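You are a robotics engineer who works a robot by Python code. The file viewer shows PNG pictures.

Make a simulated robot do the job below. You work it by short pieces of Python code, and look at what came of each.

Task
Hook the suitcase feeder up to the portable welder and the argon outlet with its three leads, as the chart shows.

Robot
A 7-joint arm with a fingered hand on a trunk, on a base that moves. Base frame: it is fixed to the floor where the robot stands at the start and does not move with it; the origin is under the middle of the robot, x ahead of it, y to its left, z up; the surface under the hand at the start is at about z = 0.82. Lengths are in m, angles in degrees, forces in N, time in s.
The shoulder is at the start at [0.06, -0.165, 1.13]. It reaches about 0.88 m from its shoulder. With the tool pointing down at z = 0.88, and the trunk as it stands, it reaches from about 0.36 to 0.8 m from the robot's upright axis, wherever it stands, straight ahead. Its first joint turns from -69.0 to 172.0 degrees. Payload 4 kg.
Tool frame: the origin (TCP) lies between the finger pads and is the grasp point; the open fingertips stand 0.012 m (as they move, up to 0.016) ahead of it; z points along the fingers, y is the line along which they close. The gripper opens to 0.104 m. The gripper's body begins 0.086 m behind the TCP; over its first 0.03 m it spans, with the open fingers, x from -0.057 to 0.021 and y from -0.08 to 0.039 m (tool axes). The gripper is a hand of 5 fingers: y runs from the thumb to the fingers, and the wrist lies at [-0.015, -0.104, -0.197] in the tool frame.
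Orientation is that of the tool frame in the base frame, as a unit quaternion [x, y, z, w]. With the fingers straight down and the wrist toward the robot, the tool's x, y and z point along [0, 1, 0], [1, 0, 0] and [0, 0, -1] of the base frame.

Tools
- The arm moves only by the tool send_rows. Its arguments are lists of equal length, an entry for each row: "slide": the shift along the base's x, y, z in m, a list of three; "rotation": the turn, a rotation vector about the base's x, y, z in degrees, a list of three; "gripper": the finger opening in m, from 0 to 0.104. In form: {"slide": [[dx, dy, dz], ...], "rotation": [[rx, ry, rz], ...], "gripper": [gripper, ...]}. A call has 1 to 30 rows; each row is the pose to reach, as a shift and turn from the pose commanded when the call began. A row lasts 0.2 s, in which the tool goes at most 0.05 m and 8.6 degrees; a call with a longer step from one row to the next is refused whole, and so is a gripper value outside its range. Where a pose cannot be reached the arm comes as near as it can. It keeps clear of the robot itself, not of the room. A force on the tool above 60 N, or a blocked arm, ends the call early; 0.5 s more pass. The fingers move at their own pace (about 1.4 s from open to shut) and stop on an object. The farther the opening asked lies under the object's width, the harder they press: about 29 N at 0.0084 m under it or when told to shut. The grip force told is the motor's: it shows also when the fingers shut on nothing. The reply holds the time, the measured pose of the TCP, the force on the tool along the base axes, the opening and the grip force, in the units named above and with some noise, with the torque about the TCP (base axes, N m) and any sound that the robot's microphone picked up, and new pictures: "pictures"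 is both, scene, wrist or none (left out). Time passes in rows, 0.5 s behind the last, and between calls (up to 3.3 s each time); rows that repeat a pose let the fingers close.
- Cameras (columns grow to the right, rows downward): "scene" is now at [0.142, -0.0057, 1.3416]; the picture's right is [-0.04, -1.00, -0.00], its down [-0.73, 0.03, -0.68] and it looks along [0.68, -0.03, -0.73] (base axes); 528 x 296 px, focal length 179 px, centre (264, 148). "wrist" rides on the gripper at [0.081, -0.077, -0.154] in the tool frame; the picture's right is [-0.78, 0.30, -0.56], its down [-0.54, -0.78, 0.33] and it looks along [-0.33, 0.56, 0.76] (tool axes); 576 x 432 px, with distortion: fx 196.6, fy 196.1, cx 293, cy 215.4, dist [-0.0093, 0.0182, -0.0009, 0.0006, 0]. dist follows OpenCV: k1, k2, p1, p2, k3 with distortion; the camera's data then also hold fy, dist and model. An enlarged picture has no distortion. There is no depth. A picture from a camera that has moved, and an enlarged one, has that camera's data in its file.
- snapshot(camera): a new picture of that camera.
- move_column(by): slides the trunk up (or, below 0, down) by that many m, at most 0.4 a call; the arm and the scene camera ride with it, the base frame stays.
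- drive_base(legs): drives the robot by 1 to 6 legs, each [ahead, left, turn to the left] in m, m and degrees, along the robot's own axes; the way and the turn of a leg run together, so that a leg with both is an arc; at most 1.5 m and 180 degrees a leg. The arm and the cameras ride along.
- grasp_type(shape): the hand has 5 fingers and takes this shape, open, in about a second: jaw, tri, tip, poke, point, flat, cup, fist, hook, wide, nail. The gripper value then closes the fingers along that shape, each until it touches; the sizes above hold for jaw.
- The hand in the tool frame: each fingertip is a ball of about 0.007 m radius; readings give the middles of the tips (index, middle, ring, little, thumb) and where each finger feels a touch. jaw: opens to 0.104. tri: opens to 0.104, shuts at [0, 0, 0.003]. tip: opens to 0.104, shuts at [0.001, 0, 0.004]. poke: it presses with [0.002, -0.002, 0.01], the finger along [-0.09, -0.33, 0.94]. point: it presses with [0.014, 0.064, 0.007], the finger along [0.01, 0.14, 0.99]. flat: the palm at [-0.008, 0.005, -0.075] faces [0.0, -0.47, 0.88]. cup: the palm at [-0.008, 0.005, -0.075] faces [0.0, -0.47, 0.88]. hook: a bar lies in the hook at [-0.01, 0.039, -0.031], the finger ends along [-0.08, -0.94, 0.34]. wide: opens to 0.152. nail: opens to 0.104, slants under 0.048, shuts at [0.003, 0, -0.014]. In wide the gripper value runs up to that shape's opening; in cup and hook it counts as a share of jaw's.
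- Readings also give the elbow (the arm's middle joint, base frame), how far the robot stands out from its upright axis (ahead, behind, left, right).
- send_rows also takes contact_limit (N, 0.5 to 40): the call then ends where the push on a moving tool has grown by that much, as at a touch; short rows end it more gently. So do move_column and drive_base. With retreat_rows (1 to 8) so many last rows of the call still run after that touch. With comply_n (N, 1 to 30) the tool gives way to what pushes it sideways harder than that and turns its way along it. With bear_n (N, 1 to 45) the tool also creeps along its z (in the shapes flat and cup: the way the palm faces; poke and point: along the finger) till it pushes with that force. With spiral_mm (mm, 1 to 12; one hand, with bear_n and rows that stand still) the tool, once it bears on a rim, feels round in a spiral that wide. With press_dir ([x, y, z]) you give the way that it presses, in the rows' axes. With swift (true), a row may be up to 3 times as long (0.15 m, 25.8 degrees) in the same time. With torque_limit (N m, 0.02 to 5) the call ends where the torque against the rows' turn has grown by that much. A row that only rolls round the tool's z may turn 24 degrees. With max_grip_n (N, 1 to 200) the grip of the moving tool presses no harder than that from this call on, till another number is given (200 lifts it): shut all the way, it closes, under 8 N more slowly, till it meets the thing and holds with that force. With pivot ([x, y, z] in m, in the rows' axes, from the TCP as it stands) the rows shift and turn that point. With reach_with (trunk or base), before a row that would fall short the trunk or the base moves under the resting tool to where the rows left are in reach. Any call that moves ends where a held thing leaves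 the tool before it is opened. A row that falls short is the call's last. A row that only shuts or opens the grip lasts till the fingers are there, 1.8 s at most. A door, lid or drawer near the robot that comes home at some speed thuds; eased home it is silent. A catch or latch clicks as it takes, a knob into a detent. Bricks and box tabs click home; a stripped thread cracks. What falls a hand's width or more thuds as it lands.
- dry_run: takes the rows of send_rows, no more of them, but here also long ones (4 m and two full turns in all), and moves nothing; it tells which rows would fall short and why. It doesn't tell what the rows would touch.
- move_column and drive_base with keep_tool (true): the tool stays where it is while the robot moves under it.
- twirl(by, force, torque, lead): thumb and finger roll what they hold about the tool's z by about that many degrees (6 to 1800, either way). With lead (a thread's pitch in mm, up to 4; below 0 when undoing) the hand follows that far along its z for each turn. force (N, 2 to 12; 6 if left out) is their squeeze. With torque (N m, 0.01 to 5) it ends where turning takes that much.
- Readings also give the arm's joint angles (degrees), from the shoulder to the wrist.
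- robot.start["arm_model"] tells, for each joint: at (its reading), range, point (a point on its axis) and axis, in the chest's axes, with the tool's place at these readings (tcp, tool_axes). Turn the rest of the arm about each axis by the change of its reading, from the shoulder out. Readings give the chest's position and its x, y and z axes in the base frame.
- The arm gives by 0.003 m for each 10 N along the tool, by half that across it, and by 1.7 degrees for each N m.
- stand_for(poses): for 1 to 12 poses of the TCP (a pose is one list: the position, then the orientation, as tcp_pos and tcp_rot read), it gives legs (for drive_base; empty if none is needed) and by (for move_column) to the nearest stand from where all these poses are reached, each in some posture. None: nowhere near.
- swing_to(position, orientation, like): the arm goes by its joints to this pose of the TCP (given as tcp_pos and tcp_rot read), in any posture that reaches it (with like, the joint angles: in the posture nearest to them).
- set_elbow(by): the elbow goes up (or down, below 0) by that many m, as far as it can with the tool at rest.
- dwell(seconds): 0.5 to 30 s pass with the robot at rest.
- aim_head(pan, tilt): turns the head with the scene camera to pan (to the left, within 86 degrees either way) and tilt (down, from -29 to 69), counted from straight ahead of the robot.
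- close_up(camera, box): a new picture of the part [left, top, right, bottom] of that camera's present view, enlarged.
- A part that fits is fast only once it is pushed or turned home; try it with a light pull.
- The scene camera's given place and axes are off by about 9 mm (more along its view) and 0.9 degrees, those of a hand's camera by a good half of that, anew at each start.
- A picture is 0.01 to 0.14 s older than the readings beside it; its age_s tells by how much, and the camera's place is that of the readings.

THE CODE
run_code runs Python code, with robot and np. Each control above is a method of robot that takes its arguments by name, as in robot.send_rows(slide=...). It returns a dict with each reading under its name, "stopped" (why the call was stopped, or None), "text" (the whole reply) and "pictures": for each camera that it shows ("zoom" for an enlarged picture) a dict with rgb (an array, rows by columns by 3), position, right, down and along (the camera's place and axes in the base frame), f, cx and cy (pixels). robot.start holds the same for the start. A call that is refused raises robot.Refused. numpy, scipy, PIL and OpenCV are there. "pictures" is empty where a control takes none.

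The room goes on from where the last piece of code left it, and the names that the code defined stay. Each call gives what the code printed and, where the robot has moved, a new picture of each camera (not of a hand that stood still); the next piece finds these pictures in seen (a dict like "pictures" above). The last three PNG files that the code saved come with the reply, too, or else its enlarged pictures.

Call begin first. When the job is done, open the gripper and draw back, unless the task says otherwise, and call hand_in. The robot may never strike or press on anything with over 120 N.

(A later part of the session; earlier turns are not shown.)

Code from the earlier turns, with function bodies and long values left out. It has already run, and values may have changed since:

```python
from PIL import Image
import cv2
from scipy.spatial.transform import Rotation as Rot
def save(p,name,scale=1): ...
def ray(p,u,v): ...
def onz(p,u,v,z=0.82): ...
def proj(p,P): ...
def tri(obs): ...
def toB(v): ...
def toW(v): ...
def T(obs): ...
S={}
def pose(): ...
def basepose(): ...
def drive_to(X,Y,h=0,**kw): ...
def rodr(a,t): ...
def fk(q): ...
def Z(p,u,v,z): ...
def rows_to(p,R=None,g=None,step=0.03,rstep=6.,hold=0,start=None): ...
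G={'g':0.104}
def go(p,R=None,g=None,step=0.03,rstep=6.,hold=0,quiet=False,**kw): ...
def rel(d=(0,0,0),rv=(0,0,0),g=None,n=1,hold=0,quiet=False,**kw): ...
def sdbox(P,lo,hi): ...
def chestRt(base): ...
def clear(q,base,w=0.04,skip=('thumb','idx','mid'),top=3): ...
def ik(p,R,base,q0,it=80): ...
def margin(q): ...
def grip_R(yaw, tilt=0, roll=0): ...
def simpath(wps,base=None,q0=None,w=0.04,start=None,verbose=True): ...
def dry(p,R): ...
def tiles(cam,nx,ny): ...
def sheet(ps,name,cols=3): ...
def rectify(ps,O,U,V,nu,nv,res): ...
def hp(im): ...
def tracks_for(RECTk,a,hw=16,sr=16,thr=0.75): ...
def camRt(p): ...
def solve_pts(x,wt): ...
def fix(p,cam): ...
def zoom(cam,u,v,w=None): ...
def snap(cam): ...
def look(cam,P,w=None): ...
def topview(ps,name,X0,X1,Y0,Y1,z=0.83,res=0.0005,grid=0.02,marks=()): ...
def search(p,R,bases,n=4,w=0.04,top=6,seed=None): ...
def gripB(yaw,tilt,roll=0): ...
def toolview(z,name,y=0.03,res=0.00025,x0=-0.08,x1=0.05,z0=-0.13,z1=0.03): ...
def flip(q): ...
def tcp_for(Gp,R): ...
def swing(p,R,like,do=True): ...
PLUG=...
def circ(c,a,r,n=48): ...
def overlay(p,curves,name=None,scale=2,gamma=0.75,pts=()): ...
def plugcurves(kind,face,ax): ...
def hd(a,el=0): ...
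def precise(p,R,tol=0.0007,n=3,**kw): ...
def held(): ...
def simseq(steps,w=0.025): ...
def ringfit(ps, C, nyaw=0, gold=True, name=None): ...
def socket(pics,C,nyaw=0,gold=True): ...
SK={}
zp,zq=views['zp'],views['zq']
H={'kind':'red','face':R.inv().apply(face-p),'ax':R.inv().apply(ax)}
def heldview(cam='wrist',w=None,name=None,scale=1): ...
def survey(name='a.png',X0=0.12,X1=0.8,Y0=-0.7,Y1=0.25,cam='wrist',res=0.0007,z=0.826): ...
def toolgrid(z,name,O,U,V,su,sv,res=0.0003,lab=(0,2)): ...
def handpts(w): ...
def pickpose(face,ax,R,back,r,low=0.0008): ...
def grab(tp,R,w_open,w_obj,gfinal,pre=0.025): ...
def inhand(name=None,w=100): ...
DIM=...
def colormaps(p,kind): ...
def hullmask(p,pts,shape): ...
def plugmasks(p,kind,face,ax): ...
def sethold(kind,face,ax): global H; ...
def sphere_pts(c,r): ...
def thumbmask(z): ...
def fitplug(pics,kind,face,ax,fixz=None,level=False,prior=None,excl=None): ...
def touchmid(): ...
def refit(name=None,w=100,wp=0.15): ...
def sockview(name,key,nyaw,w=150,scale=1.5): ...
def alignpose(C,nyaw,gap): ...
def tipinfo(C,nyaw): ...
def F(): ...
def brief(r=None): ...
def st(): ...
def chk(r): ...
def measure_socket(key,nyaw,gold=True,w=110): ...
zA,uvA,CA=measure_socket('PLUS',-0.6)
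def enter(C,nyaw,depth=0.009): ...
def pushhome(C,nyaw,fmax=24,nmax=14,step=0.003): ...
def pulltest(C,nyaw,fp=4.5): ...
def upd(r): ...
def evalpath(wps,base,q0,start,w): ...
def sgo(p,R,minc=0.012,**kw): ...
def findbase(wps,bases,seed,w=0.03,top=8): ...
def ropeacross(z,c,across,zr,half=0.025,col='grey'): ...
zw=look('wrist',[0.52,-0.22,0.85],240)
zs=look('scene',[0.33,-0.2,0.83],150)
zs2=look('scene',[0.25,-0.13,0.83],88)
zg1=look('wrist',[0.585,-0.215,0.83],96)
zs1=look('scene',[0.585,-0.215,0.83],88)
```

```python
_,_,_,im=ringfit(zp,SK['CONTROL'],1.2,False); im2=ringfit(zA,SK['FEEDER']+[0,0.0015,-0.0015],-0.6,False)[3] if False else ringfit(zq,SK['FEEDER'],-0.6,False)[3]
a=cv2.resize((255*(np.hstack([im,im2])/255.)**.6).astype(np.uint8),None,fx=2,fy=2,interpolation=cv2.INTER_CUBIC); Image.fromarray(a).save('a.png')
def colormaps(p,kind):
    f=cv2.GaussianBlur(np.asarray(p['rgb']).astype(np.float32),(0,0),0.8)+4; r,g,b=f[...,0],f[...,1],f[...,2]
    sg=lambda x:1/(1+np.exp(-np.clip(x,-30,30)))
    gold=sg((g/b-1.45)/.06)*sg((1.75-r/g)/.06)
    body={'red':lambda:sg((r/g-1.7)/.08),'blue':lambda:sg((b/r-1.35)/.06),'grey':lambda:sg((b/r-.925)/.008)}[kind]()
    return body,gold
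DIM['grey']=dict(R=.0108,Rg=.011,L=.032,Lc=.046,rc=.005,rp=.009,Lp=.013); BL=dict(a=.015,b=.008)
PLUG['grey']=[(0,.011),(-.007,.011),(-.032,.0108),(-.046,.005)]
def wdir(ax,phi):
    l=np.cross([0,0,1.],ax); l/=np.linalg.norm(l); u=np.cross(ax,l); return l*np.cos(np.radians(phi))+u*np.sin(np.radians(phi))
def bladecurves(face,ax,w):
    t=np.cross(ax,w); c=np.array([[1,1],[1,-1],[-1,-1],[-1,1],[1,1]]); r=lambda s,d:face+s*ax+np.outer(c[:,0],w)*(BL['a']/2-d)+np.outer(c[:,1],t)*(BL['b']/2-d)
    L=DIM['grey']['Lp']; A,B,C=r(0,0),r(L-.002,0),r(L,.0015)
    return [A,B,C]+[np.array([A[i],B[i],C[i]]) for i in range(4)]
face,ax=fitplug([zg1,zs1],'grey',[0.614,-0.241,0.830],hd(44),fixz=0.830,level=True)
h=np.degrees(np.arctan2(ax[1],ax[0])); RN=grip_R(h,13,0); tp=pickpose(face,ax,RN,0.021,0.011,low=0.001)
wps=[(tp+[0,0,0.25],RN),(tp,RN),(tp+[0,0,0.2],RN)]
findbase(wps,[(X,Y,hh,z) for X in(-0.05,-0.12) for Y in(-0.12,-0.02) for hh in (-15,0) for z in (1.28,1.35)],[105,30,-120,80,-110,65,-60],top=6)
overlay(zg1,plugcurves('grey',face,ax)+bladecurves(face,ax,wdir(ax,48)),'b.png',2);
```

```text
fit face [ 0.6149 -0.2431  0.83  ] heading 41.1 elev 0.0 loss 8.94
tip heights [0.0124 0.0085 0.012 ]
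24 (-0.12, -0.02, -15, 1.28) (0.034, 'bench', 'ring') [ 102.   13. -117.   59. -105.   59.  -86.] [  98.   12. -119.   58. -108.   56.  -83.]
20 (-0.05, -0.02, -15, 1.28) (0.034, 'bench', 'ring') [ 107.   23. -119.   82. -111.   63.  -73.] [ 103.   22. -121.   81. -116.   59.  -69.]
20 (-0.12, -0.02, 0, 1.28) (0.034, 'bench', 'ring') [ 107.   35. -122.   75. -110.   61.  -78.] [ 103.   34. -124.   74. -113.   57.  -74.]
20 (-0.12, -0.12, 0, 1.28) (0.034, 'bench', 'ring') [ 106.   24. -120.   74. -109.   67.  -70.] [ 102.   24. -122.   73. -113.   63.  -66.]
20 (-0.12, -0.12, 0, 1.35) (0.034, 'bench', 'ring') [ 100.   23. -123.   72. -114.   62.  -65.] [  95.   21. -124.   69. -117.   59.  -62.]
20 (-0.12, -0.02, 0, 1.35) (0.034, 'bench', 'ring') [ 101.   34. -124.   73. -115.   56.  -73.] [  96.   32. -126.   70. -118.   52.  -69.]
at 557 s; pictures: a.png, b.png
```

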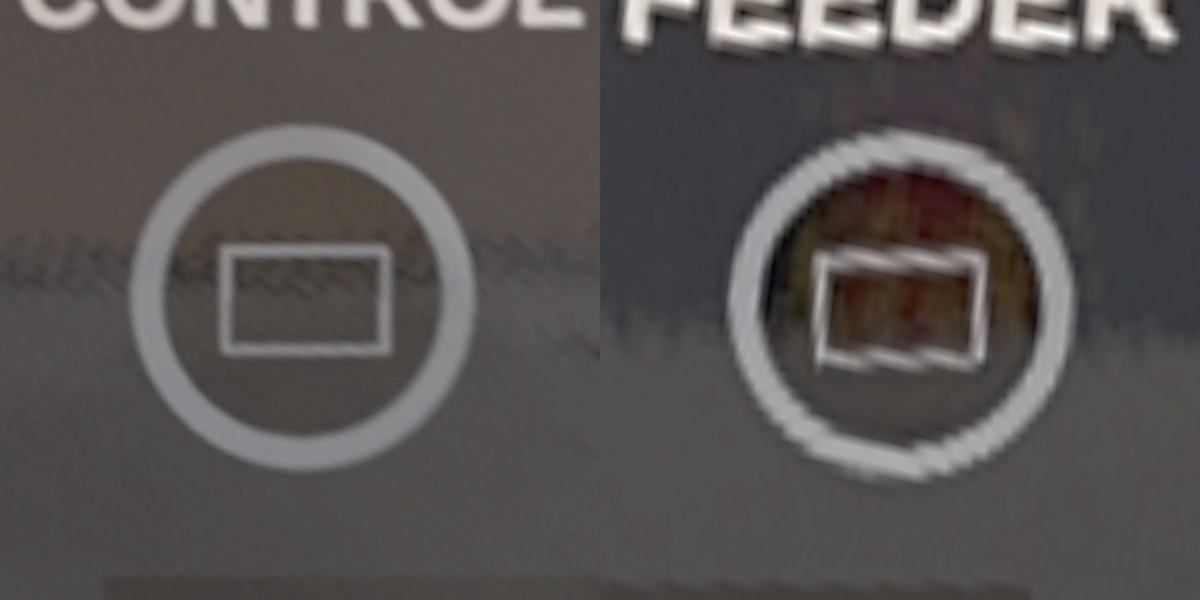

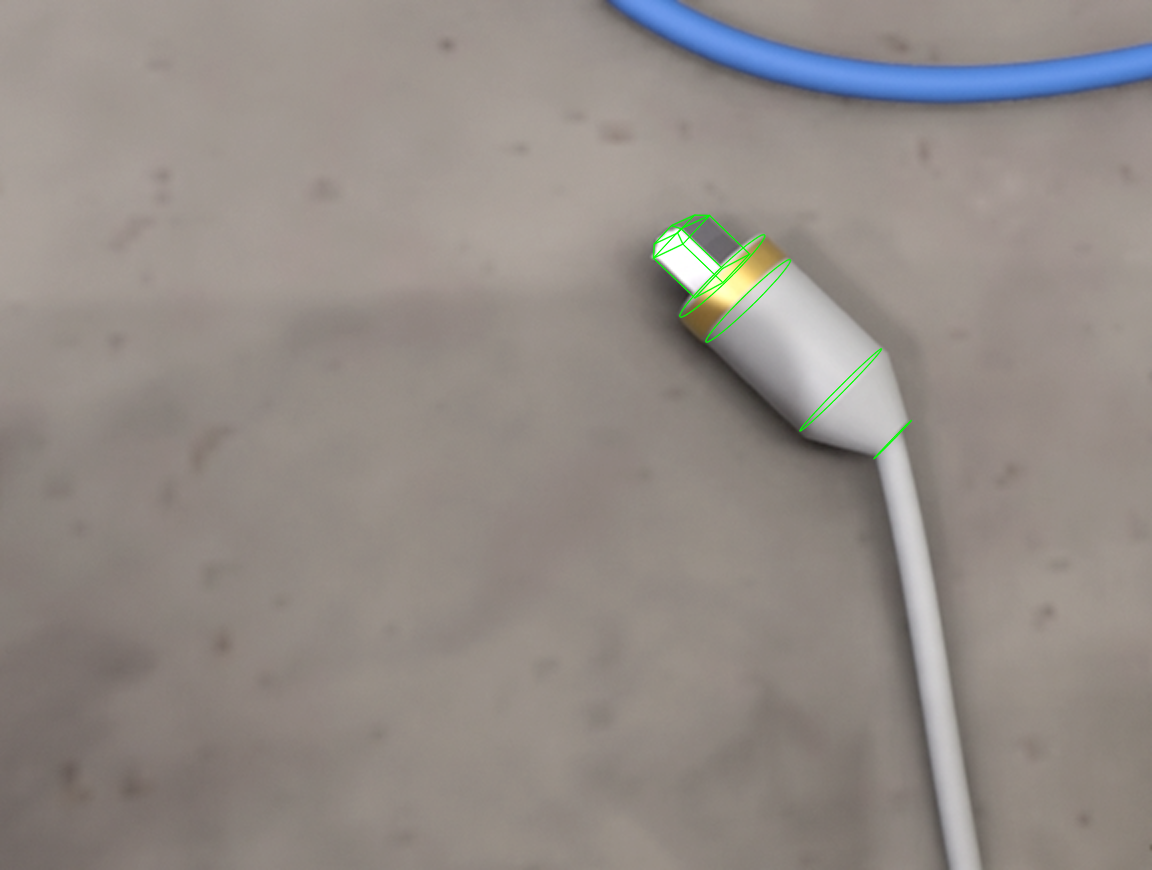

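```python
for key,ny,rolls,bases,seed in [('CONTROL',1.2,(-45,-30),[(X,Y,hh,z) for X in(-0.25,-0.35) for Y in(-0.05,0.1,0.25) for hh in (-15,-40) for z in (1.1,1.25)],[95,15,-130,90,-125,95,-15]),
   ('FEEDER',-0.6,(55,90,130),[(X,Y,hh,z) for X in(-0.3,-0.4) for Y in(-0.2,-0.05,0.1) for hh in (0,) for z in (1.05,1.2)],[95,25,-100,100,-90,60,0])]:
    for roll in rolls:
        Rr=grip_R(ny,14,roll); pq=SK[key]-Rr.apply([0.0195,0,0.008]); print(key,roll)
        search(pq,Rr,bases,seed=seed,n=1,top=3,w=0.018)
```

```text
CONTROL -45
9 (-0.35, 0.1, -40, 1.1) [  97.   -8. -138.   57. -137.   84.  -46.] [(0.005, 'feeder', 'idx'), (0.059, 'welder', 'wrist'), (0.081, 'bench', 'thumbb'), (0.111, 'fhandle', 'idx2')]
8 (-0.35, -0.05, -15, 1.1) [ 104.    9. -139.   85. -127.  107.  -30.] [(0.005, 'feeder', 'idx'), (0.059, 'welder', 'wrist'), (0.081, 'bench', 'thumbb'), (0.111, 'fhandle', 'idx2')]
7 (-0.35, 0.25, -40, 1.1) [  88.   -4. -140.   29. -140.   61.  -57.] [(0.005, 'feeder', 'idx'), (0.059, 'welder', 'wrist'), (0.081, 'bench', 'thumbb'), (0.111, 'fhandle', 'idx2')]
22
CONTROL -30
17 (-0.35, 0.1, -40, 1.1) [  99.   -3. -130.   59. -130.   78.  -52.] [(0.005, 'feeder', 'idx'), (0.079, 'welder', 'wrist'), (0.101, 'bench', 'thumbb'), (0.106, 'fhandle', 'idx2')]
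17 (-0.35, 0.25, -40, 1.1) [  90.   -1. -130.   28. -128.   56.  -70.] [(0.005, 'feeder', 'idx'), (0.079, 'welder', 'wrist'), (0.101, 'bench', 'thumbb'), (0.106, 'fhandle', 'idx2')]
15 (-0.25, 0.1, -40, 1.1) [ 108.   10. -132.   89. -133.   85.  -39.] [(0.005, 'feeder', 'idx'), (0.079, 'welder', 'wrist'), (0.101, 'bench', 'thumbb'), (0.106, 'fhandle', 'idx2')]
23
FEEDER 55
30 (-0.3, -0.2, 0, 1.05) [103.  21. -98. 107. -90.  66.   8.] [(0.004, 'welder', 'idx'), (0.052, 'bench', 'mid2'), (0.106, 'feeder', 'fore'), (0.153, 'fhandle', 'upper')]
30 (-0.3, -0.2, 0, 1.2) [  89.   18. -109.  104. -108.   55.   13.] [(0.004, 'welder', 'idx'), (0.052, 'bench', 'mid2'), (0.123, 'feeder', 'fore'), (0.162, 'whandle', 'thumbb')]
26 (-0.3, -0.05, 0, 1.05) [104.  46. -99. 118. -87.  67.  -7.] [(0.004, 'welder', 'idx'), (0.052, 'bench', 'mid2'), (0.142, 'feeder', 'fore'), (0.162, 'whandle', 'thumbb')]
12
FEEDER 90
29 (-0.3, -0.2, 0, 1.05) [  85.   37.  -94.  115. -100.   33.    5.] [(0.004, 'welder', 'idx'), (0.025, 'bench', 'mid2'), (0.092, 'feeder', 'fore'), (0.162, 'fhandle', 'fore')]
30 (-0.3, -0.2, 0, 1.2) [  71.   33. -102.  105. -114.   20.    2.] [(0.004, 'welder', 'idx'), (0.025, 'bench', 'mid2'), (0.094, 'feeder', 'fore'), (0.167, 'fhandle', 'fore')]
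26 (-0.3, -0.05, 0, 1.05) [ 83.  61. -91. 118. -72.  36. -32.] [(0.004, 'welder', 'idx'), (0.025, 'bench', 'idx2'), (0.095, 'feeder', 'cam'), (0.189, 'whandle', 'thumb')]
12
FEEDER 130
30 (-0.3, -0.2, 0, 1.05) [ 36.  32. -57. 106. -60.  22. -62.] [(-0.017, 'bench', 'kn'), (0.004, 'welder', 'idx'), (0.084, 'feeder', 'cam'), (0.199, 'whandle', 'thumb')]
30 (-0.3, -0.2, 0, 1.2) [ 20.  21. -48.  84. -50.  38. -93.] [(-0.017, 'bench', 'kn'), (0.004, 'welder', 'idx'), (0.084, 'feeder', 'cam'), (0.198, 'whandle', 'thumb')]
30 (-0.3, -0.05, 0, 1.05) [ 31.  53. -50. 108. -28.  35. -87.] [(-0.017, 'bench', 'kn'), (0.004, 'welder', 'idx'), (0.084, 'feeder', 'cam'), (0.198, 'whandle', 'thumb')]
12
at 557 s; pictures: none, as the robot has not moved
```

```python
BL.update(a=.0142,b=.008); DIM['grey']['L']=.033; PLUG['grey'][2]=(-.033,.0108)
drive_to(-0.1,-0.02,-15,keep_tool=True); st()
RN=grip_R(h,11,0); tp=pickpose(face,ax,RN,0.021,0.011,low=0.001)
sgo(tp+[0,0,0.2],RN); sgo(tp+[0,0,0.055],RN,step=0.015,hold=1,g=0.036)
zw=look('wrist',face,96)
face,ax=fitplug([zw],'grey',face,ax,fixz=0.830,level=True,excl=[thumbmask(zw)])
ims=[overlay(zw,bladecurves(face,ax,wdir(ax,ph)),None,3)[330:800,450:1000] for ph in (40,48,56)]
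sheet(ims,'a.png',3); overlay(zw,plugcurves('grey',face,ax),'b.png',1.5);
```

```text
559.6 [ 0.5029 -0.2393  1.121 ] F [ 0.2  1.9 -0.4] T [-0.   -0.01  0.  ] w 0.0406 g 0.1 None None [(0.119, 'feeder', 'mid')]
tip heights [0.0118 0.0085 0.0117]
    561.1 [ 0.6003 -0.2557  1.0325] F [-0.3  0.2  0.1] T [0.01 0.01 0.01] w 0.0406 g 0.1 None None [(0.073, 'feeder', 'little')]
    563.4 [ 0.5972 -0.2586  0.8865] F [0.2 0.2 0.6] T [0.02 0.02 0.  ] w 0.0369 g 0.0 None None [(0.053, 'feeder', 'kn')]
fit face [ 0.6133 -0.2432  0.83  ] heading 41.0 elev 0.0 loss 9.26
at 563 s; pictures: scene, wrist, a.png, b.png
```

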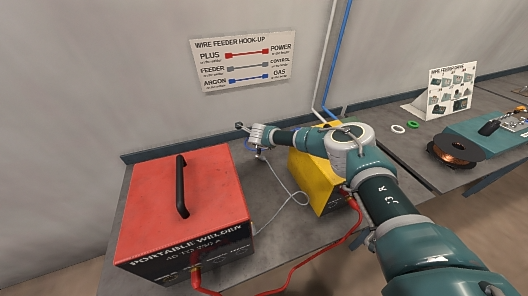

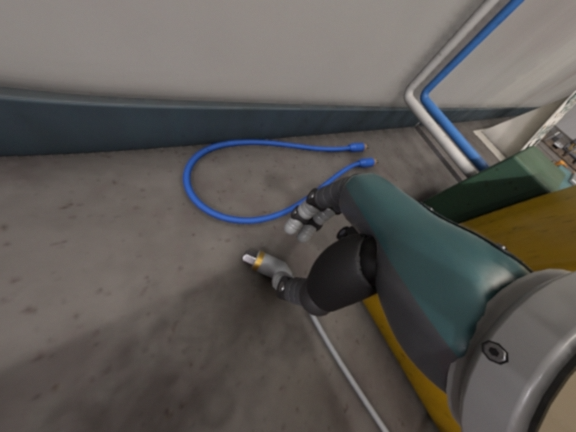

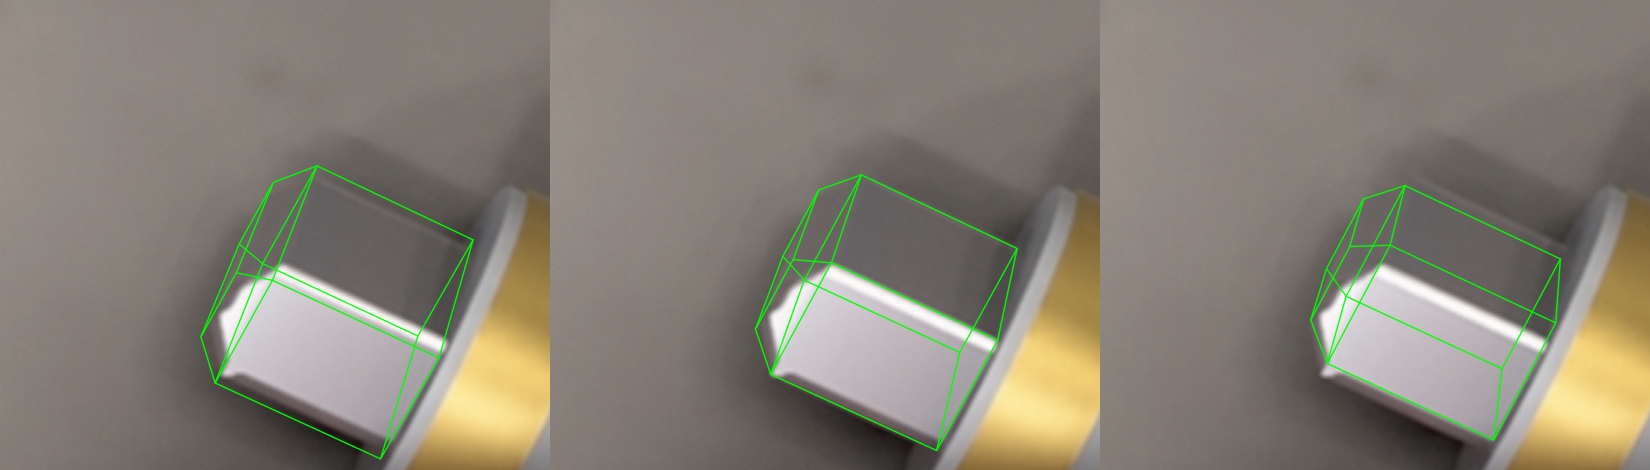

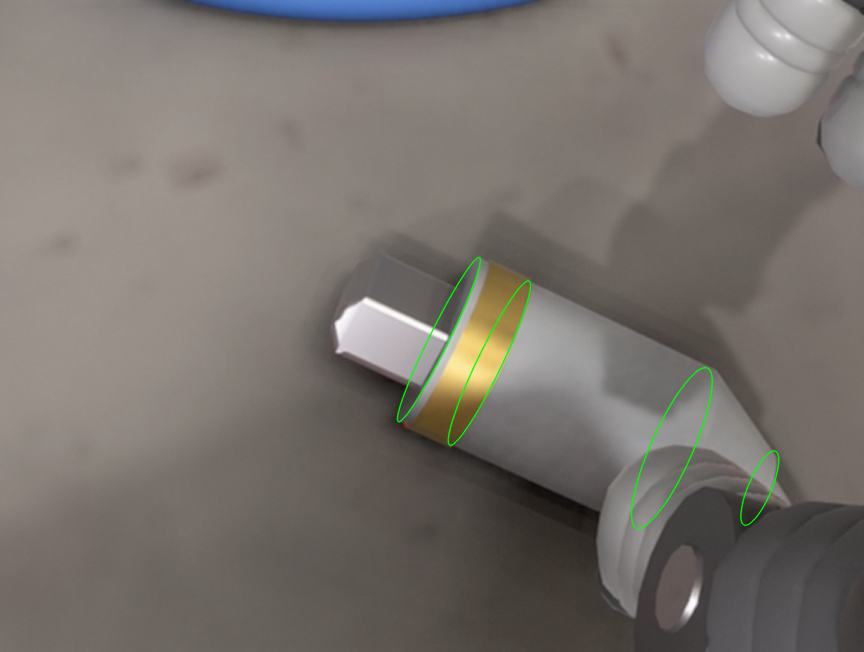

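```python
h=np.degrees(np.arctan2(ax[1],ax[0])); RN=grip_R(h,11,0); tp=pickpose(face,ax,RN,0.021,0.011,low=0.001)
def grab(tp,R,w_open,w_obj,pre=0.02):
    precise(tp+[0,0,pre],R,g=w_open,contact_limit=4,step=0.015)
    if S['stopped']: raise RuntimeError(S['stopped'])
    go(tp+[0,0,0.003],R,step=0.004,contact_limit=3,hold=1,quiet=True)
    if S['stopped']: raise RuntimeError(S['stopped'])
    d=tp-pose()[0]; rel([d[0],d[1],0],hold=1,quiet=True)
    rel(g=w_obj+0.006,hold=1,quiet=True)
    for i in range(3):
        dz=tp[2]-pose()[0][2]
        if dz>-0.0004 or F()[2]>1.5: break
        rel([0,0,dz],n=1,hold=2,quiet=True)
    st()
grab(tp,RN,0.036,0.022)
rel(g=0.019,hold=2,quiet=True); rel(g=0.007,hold=4)
def fingermask(z):
    p,R=pose(); sh=z['rgb'].shape[:2]; m=np.zeros(sh,np.float32)
    for t in S['fingertips'][:2]:
        t=np.array(t); m=np.maximum(m,hullmask(z,np.vstack([sphere_pts(p+R.apply(t),.0095),sphere_pts(p+R.apply(t+[0,.018,-.02]),.011)]),sh))
    return m>.3
def refit(name=None,w=100,wp=0.15):
    global zlast
    f,a=held(); z=look('wrist',f-0.008*a,w); zlast=z; p,R=pose(); m=p+R.apply(touchmid()); ex=thumbmask(z)
    if H['kind']=='grey': ex=ex|fingermask(z)
    pr=lambda f,a: wp*(np.linalg.norm(np.cross(m-f,a))/.001)**2
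    f,a=fitplug([z],H['kind'],f,a,prior=pr,excl=[ex]); w0=H.get('w'); sethold(H['kind'],f,a)
    if w0 is not None: w0=w0-H['ax']*(w0@H['ax']); H['w']=w0/np.linalg.norm(w0)
    print('   in hand',H['face'],H['ax'],'off touch mid',R.inv().apply((f-m)-((f-m)@a)*a)); im=overlay(z,plugcurves(H['kind'],f,a),None,1); im[ex]//=2
    if name: Image.fromarray(im).save(name)
    return im
def bladeviews(name,dphis=(-6,0,6),z=None):
    z=z or zlast; f,a=held(); w=pose()[1].apply(H['w']); c=((proj(z,toW(f+.004*a))+.5)*3).astype(int)
    sheet([overlay(z,bladecurves(f,a,Rot.from_rotvec(a*np.radians(d)).apply(w)),None,3)[c[1]-260:c[1]+260,c[0]-280:c[0]+280] for d in dphis],name,3)
sethold('grey',face,ax); H['w']=pose()[1].inv().apply(wdir(ax,47)); i0=refit()
rel([0,0,0.04],n=5,hold=2); i1=refit(); sheet([i0,i1],'a.png',2); bladeviews('b.png')
```

```text
tip heights [0.0118 0.0085 0.0117]
t 565.9 | p [ 0.5972 -0.2574  0.8538] x [0.739 0.645 0.194] z [ 0.148  0.124 -0.981] | q [  77   10 -114   49 -128   50  -76] base [ -0.097  -0.021 -14.852   1.277]
  F [ 0.1  0.5 -0.8] T [ 0.02  0.02 -0.01] w 0.0369 g 0.0
    570.2 [ 0.5969 -0.2575  0.8334] F [-0.2  0.3 -0.5] T [-0.03 -0.01  0.02] w 0.0281 g 0.0 None None [(0.041, 'bench', 'ring')]
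t 572.9 | p [ 0.5969 -0.2575  0.8333] x [0.745 0.641 0.186] z [ 0.141  0.121 -0.983] | q [  75    8 -114   45 -128   49  -76] base [ -0.098  -0.021 -14.852   1.278]
  F [-0.1 -0.1 -0.2] T [ 0.01 -0.02  0.  ] w 0.0156 g 29.2
  >> touch: [[0.0093, 0.0109, 0.0027], [-0.0061, 0.0121, 0.0036], -, -, [0.001, -0.0108, 0.0019]]
fit face [ 0.6134 -0.2412  0.8309] heading 43.6 elev 2.2 loss 28.27
   in hand [ 0.0223 -0.0016  0.0066] [ 0.9877 -0.0512  0.1478] off touch mid [-0.0002 -0.0009  0.0009]
t 574.6 | p [ 0.5962 -0.2576  0.8757] x [0.745 0.641 0.186] z [ 0.141  0.121 -0.983] | q [  79   11 -113   53 -127   53  -76] base [ -0.098  -0.022 -14.852   1.278]
  F [-0.4 -0.  -0.4] T [-0.03 -0.02 -0.01] w 0.0154 g 28.9
  >> touch: [[0.009, 0.0118, 0.0036], [-0.0064, 0.0116, 0.0032], -, -, [0.0023, -0.0101, 0.0025]]
fit face [ 0.6139 -0.242   0.8718] heading 39.4 elev 0.2 loss 14.77
   in hand [ 0.0225 -0.0003  0.0082] [0.983  0.0218 0.1825] off touch mid [-0.0002 -0.0016  0.0013]
at 575 s; pictures: scene, wrist, a.png, b.png
```

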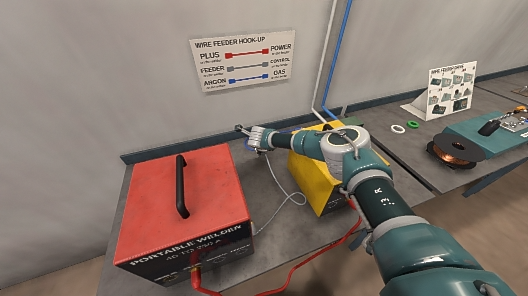

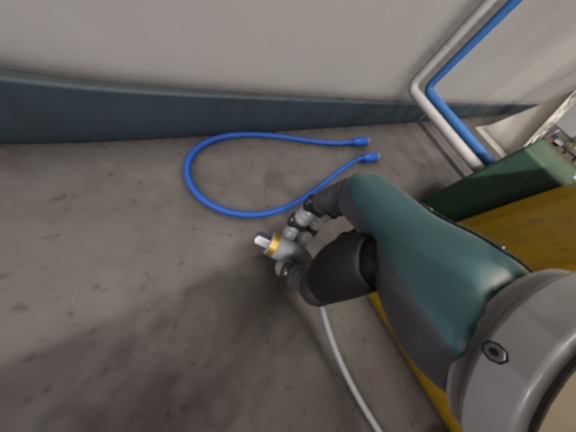

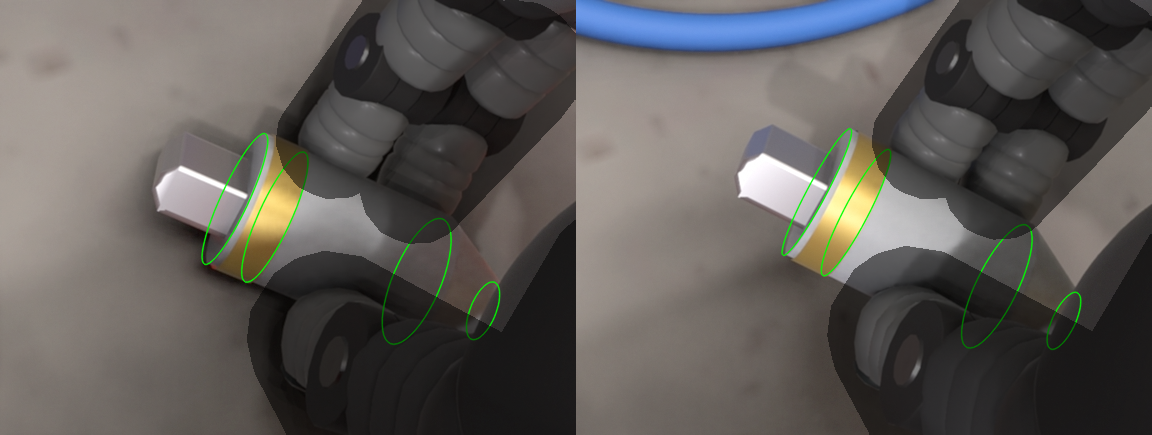

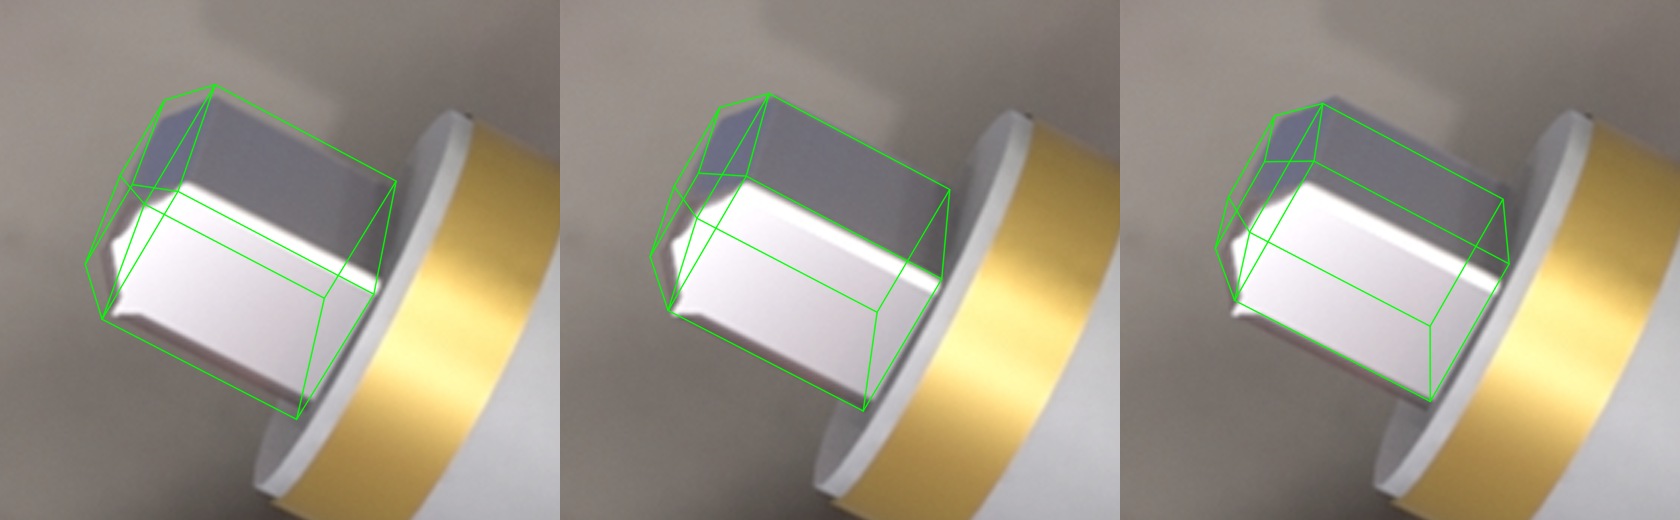

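```python
sgo([0.55,-0.26,1.0],grip_R(20,11),step=0.015,rstep=4)
sgo([0.50,-0.26,1.08],grip_R(10,11),step=0.015,rstep=4)
chk(upd(robot.move_column(by=0.1)))
chk(drive_to(-0.40,-0.06,basepose()[2],contact_limit=4)); a=snap('scene')
chk(drive_to(-0.55,-0.16,basepose()[2],contact_limit=4))
upd(robot.aim_head(pan=5,tilt=45))
save(a,'a.png',2); save(look('scene',[0.2,-0.28,0.95],200),'b.png',2)
```

```text
577.0 [ 0.5523 -0.2607  0.9976] F [ 0.5  0.2 -0.5] T [ 0.01 -0.03  0.  ] w 0.0154 g 29.1 [[0.0097, 0.0119, 0.0041], [-0.0062, 0.011, 0.0033], None, None, [0.0013, -0.0101, 0.0019]] None [(0.045, 'feeder', 'little')]
    578.9 [ 0.4989 -0.2599  1.0814] F [-0.3  0.1 -0.5] T [0.01 0.01 0.01] w 0.0158 g 25.1 [[0.0097, 0.0122, 0.0045], [-0.0103, 0.0131, 0.0031], None, None, [0.0002, -0.0094, 0.0023]] None [(0.088, 'feeder', 'mid2')]
    581.0 [ 0.4992 -0.2597  1.1796] F [-0.3 -0.2 -0.9] T [-0.05 -0.01  0.  ] w 0.0153 g 27.5 [[0.0098, 0.0117, 0.0039], [-0.0086, 0.0126, 0.004], None, None, [0.0007, -0.0099, 0.0022]] None [(0.155, 'feeder', 'mid')]
    587.9 [ 0.1963 -0.3009  1.1798] F [-0.3 -0.8 -1.1] T [0.01 0.02 0.  ] w 0.0153 g 27.9 [[0.007, 0.0122, 0.0038], [-0.0074, 0.0121, 0.003], None, None, [-0.0005, -0.0092, 0.0011]] None [(0.147, 'feeder', 'idx')]
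    592.1 [ 0.0431 -0.4046  1.1797] F [-0.9 -0.7  0.1] T [0.06 0.01 0.  ] w 0.0154 g 28.0 [[0.0073, 0.0127, 0.0049], [-0.0093, 0.0107, 0.0025], None, None, [0.0008, -0.0093, 0.0013]] None [(0.231, 'feeder', 'idx')]
at 595 s; pictures: scene, wrist, a.png, b.png
```

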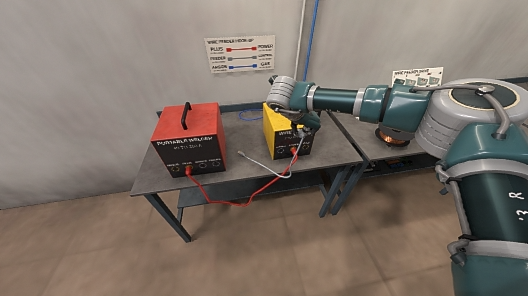

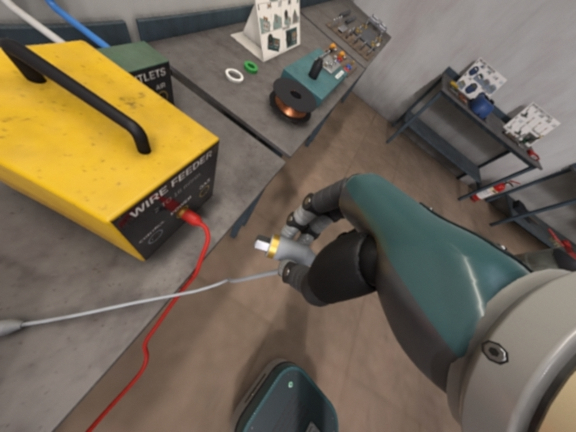

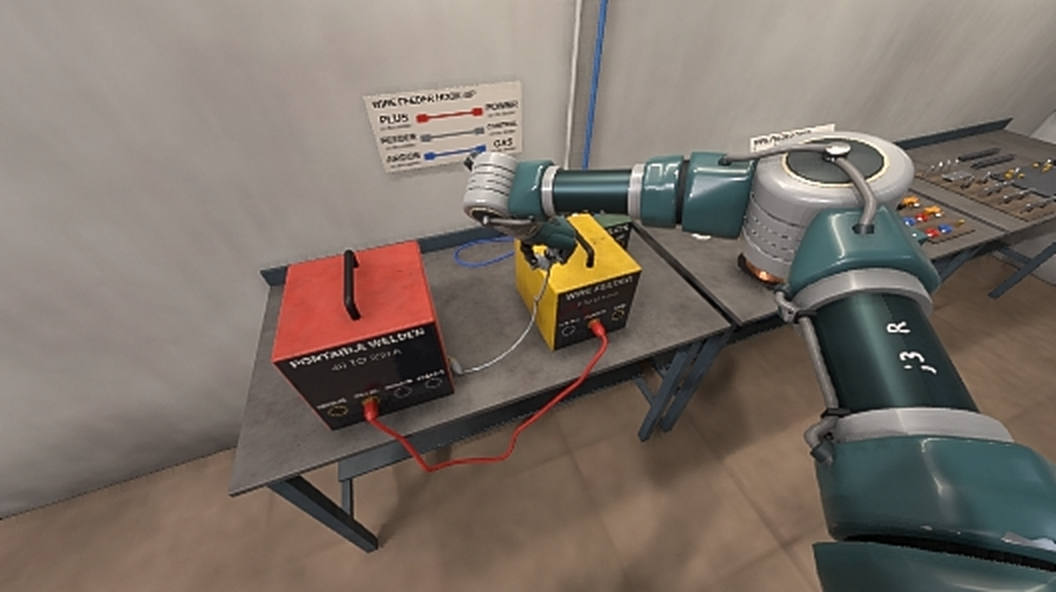

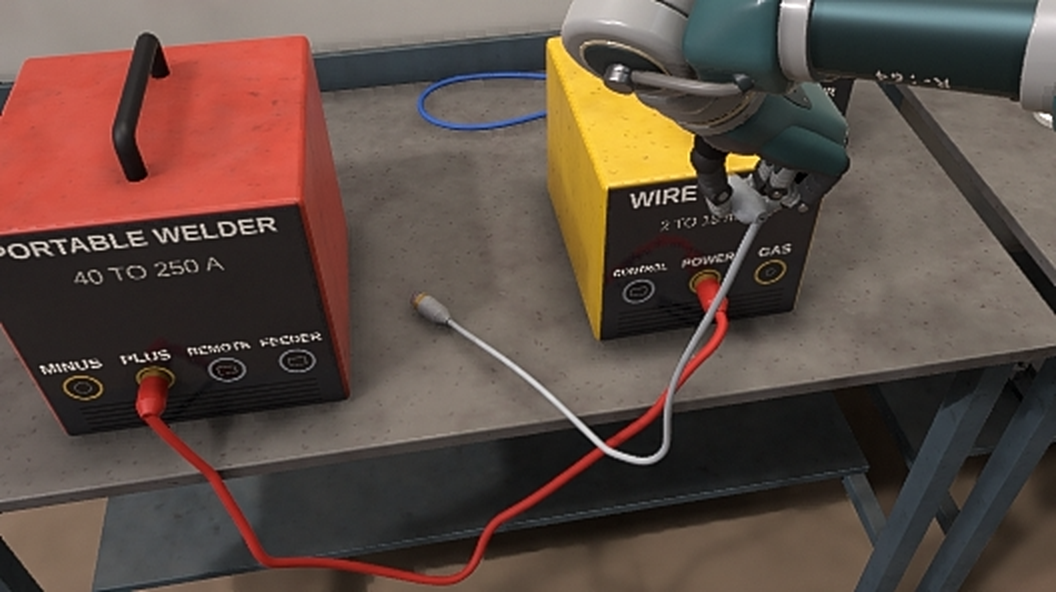

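```python
b=basepose(); chk(drive_to(b[0]+0.06,b[1]-0.13,b[2],contact_limit=3))
upd(robot.aim_head(pan=15,tilt=45))
zs=look('scene',[0.25,-0.26,0.85],130); save(zs,'b.png',2)
topview([zs],'a.png',0.12,0.42,-0.42,-0.08,0.83,0.0005,0.05);
```

```text
600.9 [ 0.1039 -0.5279  1.1816] F [-1.3  0.2 -0.7] T [ 0.02 -0.04 -0.01] w 0.0145 g 25.2 [[0.0095, 0.0117, 0.0036], [-0.0088, 0.0123, 0.0032], None, None, [0.0006, -0.01, 0.0024]] None [(0.185, 'feeder', 'idx')]
at 602 s; pictures: scene, wrist, b.png, a.png
```

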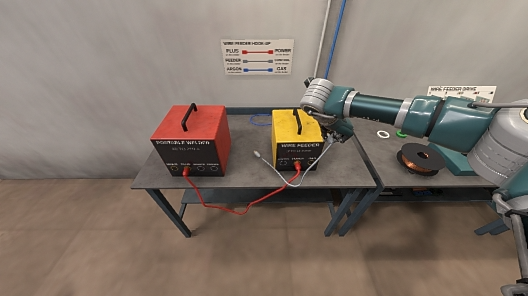

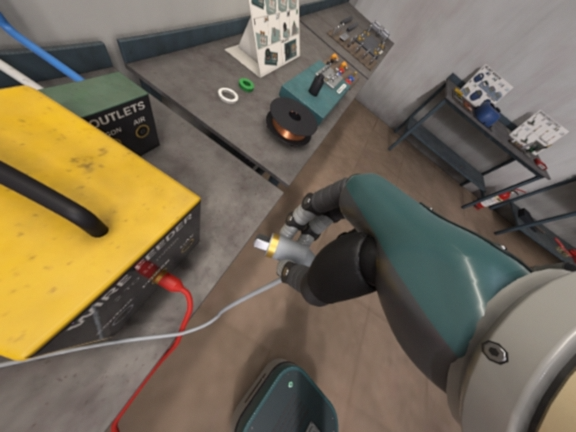

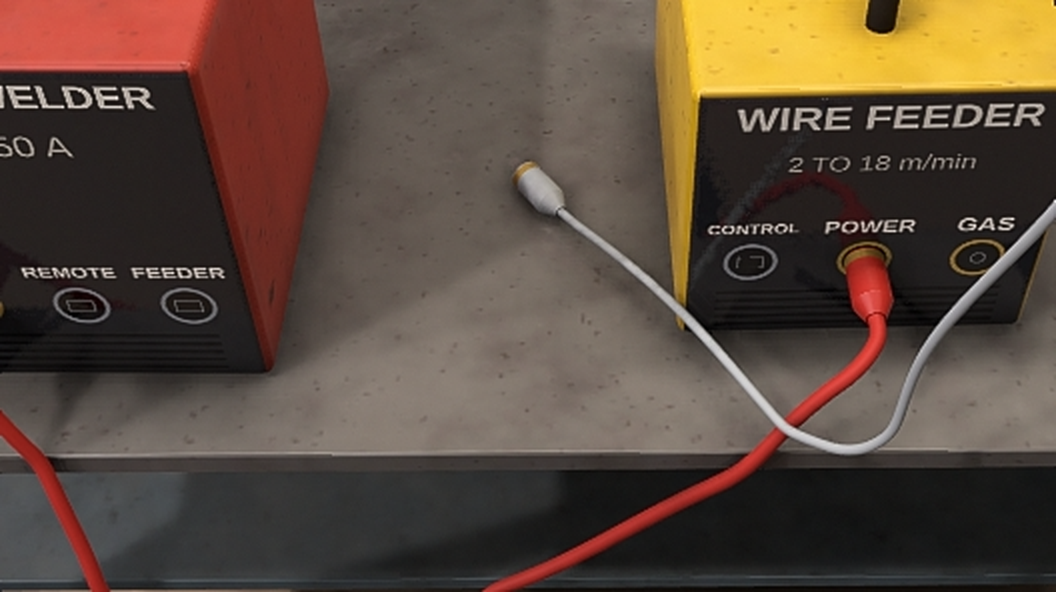

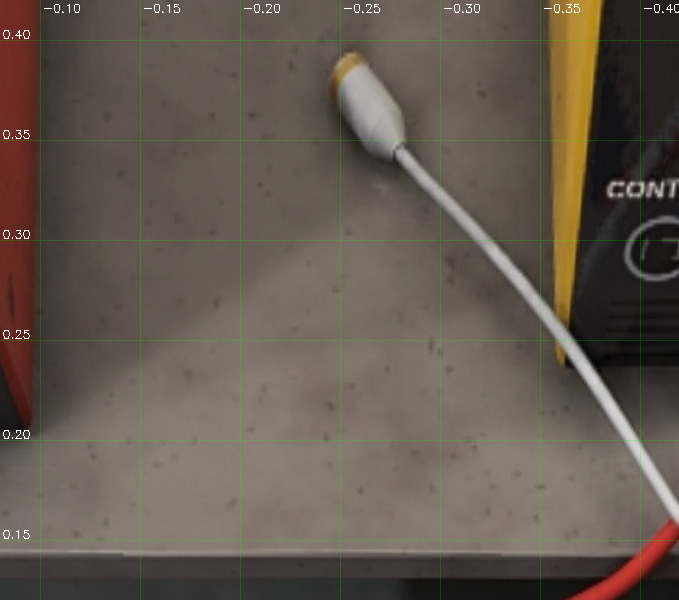

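```python
i0=refit(); bladeviews('b.png')
def keyedR(nyaw,sign=None):
    n=hd(nyaw); l=hd(nyaw+90); best=[]
    for s in (1,-1):
        A=np.array([H['ax'],H['w'],np.cross(H['ax'],H['w'])]).T; B=np.array([n,s*l,np.cross(n,s*l)]).T
        R=Rot.from_matrix(B@A.T); best.append((R.apply([0,0,1])[2],s,R))
    return [b for b in best if b[1]==sign][0][2] if sign else min(best,key=lambda b:b[0])[2]
Rr=keyedR(1.2); print(Rr.as_matrix().T.round(2)); pq=SK['CONTROL']-Rr.apply(H['face'])
b=basepose()
simseq([('base',[-0.55,-0.16,b[2],b[3]]),('base',[-0.55,-0.16,b[2],1.22]),('keep',[-0.5,-0.02,-35,1.22]),('go',[0.06,-0.40,0.92],Rr),('keep',[-0.5,-0.02,-35,1.1]),('base',[-0.44,-0.02,-35,1.1]),('keep',[-0.36,0.05,-35,1.1]),('go',pq-[0.04,0,0],Rr),('go',pq,Rr)])
```

```text
fit face [ 0.1269 -0.5246  1.1758] heading 11.9 elev -7.9 loss 11.84
   in hand [0.0216 0.001  0.0099] [ 0.9459 -0.0452  0.3213] off touch mid [ 0.0001  0.001  -0.0002]
[[ 0.94  0.22  0.25]
 [-0.03 -0.68  0.73]
 [ 0.34 -0.69 -0.64]]
base [ -0.55    -0.16   -15.1061   1.3777] tcp [ 0.0442 -0.3988  1.1842] err 0.0000 margin 999 worst (0.183, 'feeder', 'idx') q [ 101.   21. -106.   85. -114.   94.  -47.]
base [ -0.55    -0.16   -15.1061   1.22  ] tcp [ 0.0442 -0.3988  1.0265] err 0.0000 margin 999 worst (0.179, 'feeder', 'idx') q [ 101.   21. -106.   85. -114.   94.  -47.]
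keep [ -0.5   -0.02 -35.     1.22] tcp [ 0.0442 -0.3988  1.0265] err 0.0000 margin 20 worst (0.179, 'feeder', 'idx') q [ 100.   14. -106.   79. -117.   84.  -62.]
[ 0.06 -0.4   0.92] err 0.0000 margin 13 worst (0.143, 'welder', 'cam') q [  83.  -10. -133.   61. -149.  102.  -34.] [(0.143, 'welder', 'cam'), (0.144, 'bench', 'thumbb')]
keep [ -0.5   -0.02 -35.     1.1 ] tcp [ 0.06 -0.4   0.92] err 0.0000 margin 9 worst (0.143, 'welder', 'cam') q [  98.   -5. -127.   75. -144.  106.  -39.]
base [ -0.44  -0.02 -35.     1.1 ] tcp [ 0.12 -0.4   0.92] err 0.0000 margin 999 worst (0.105, 'welder', 'cam') q [  98.   -5. -127.   75. -144.  106.  -39.]
keep [ -0.36   0.05 -35.     1.1 ] tcp [ 0.12 -0.4   0.92] err 0.0000 margin 8 worst (0.105, 'welder', 'cam') q [ 103.   10. -131.   95. -148.  107.  -33.]
[ 0.178  -0.3993  0.894 ] err 0.0000 margin 10 worst (0.048, 'feeder', 'idx') q [  97.    3. -131.   78. -148.  101.  -36.] [(0.048, 'feeder', 'idx'), (0.075, 'bench', 'thumbb')]
[ 0.218  -0.3993  0.894 ] err 0.0000 margin 16 worst (0.008, 'feeder', 'idx') q [  94.   -2. -130.   66. -148.   96.  -41.] [(0.008, 'feeder', 'idx'), (0.065, 'welder', 'wrist')]
at 602 s; pictures: b.png
```

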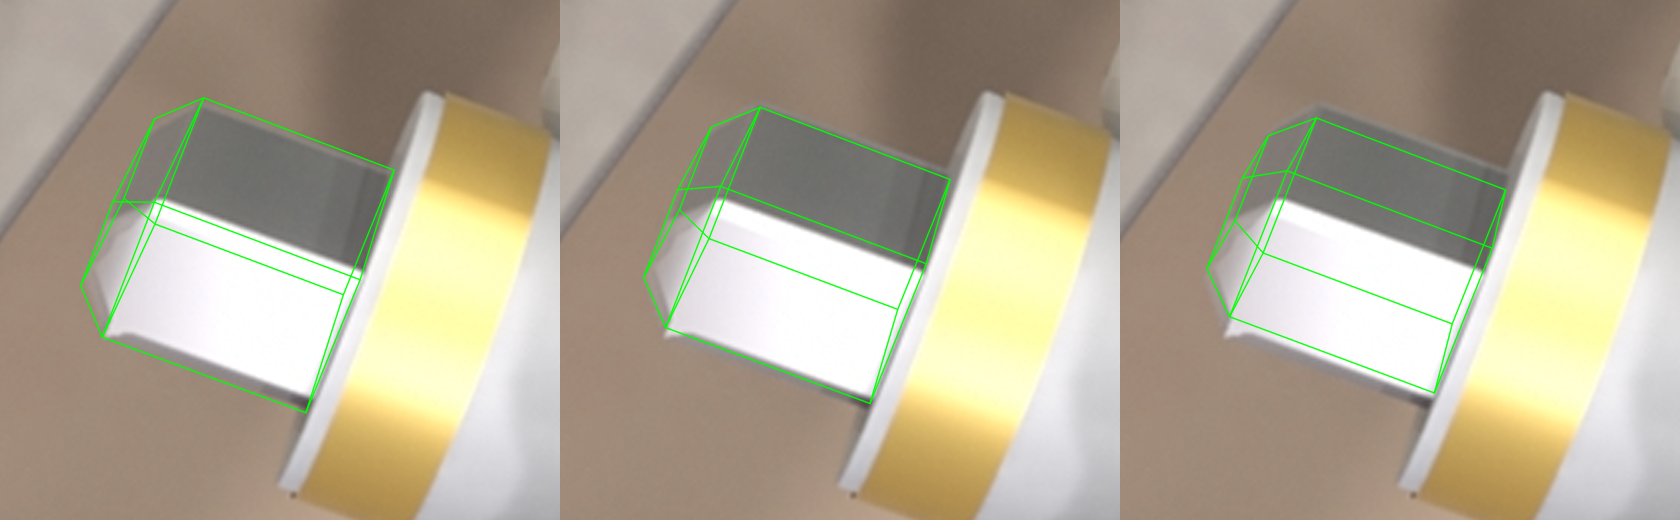

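```python
import inspect
r=robot.dwell(seconds=0.5); upd(r); print(r['text'][:1500])
print(pose(), basepose(), G, H)
```

```text
time_s: 603.0
tcp_pos: [0.2908, -0.4521, 1.1815]
tcp_rot: [0.96, 0.265, 0.091, -0.027]
wrist_force: [-0.4, 0.7, -1.1]
mean force: [-0.12, 0.09, -0.43]
wrist_torque: [0.01, 0.01, -0.03]
width: 0.0142
grasp_force: 25.7
shape: tri
fingertips: [[0.0105, 0.0146, 0.0035], [-0.0086, 0.0125, 0.0035], [-0.0258, -0.0042, -0.066], [-0.0372, -0.0048, -0.0709], [0.0014, -0.0138, 0.0013]]
touch: [[0.0112, 0.0122, 0.0044], [-0.0094, 0.0119, 0.0023], -, -, [0.0019, -0.0101, 0.0021]]
joint angles: [100.8, 21.2, -106.5, 85.1, -113.8, 94.5, -47.2]
elbow: [0.0537, -0.6697, 1.4344]
trunk travel left (down, up): [-0.874, 0.036]
robot x, y, heading: [-0.3552, -0.4434, 6.3]
stands out: [0.676, 0.24, 0.24, 0.346]
chest position: [-0.3499, -0.4487, 1.3777]
chest axes: [[0.9936, 0.1131, -0.0034], [-0.1131, 0.9936, 0.0017], [0.0035, -0.0013, 1.0]]
head pan, tilt: [14.9, 45.0]
(array([ 0.1039, -0.5274,  1.1815]), Rotation.from_matrix(array([[ 0.9693,  0.1613,  0.1858],
                            [ 0.1577, -0.9869,  0.034 ],
                            [ 0.1889, -0.0036, -0.982 ]]))) (np.float64(-0.4905062792019142), np.float64(-0.2883839282336896), np.float64(-15.106058146391137), np.float64(1.3777)) {'g': 0.007} {'kind': 'grey', 'face': array([0.0216, 0.001 , 0.0099]), 'ax': array([ 0.9459, -0.0452,  0.3213]), 'w': array([ 0.2051, -0.6839, -0.7001])}
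at 603 s; pictures: scene, wrist
```

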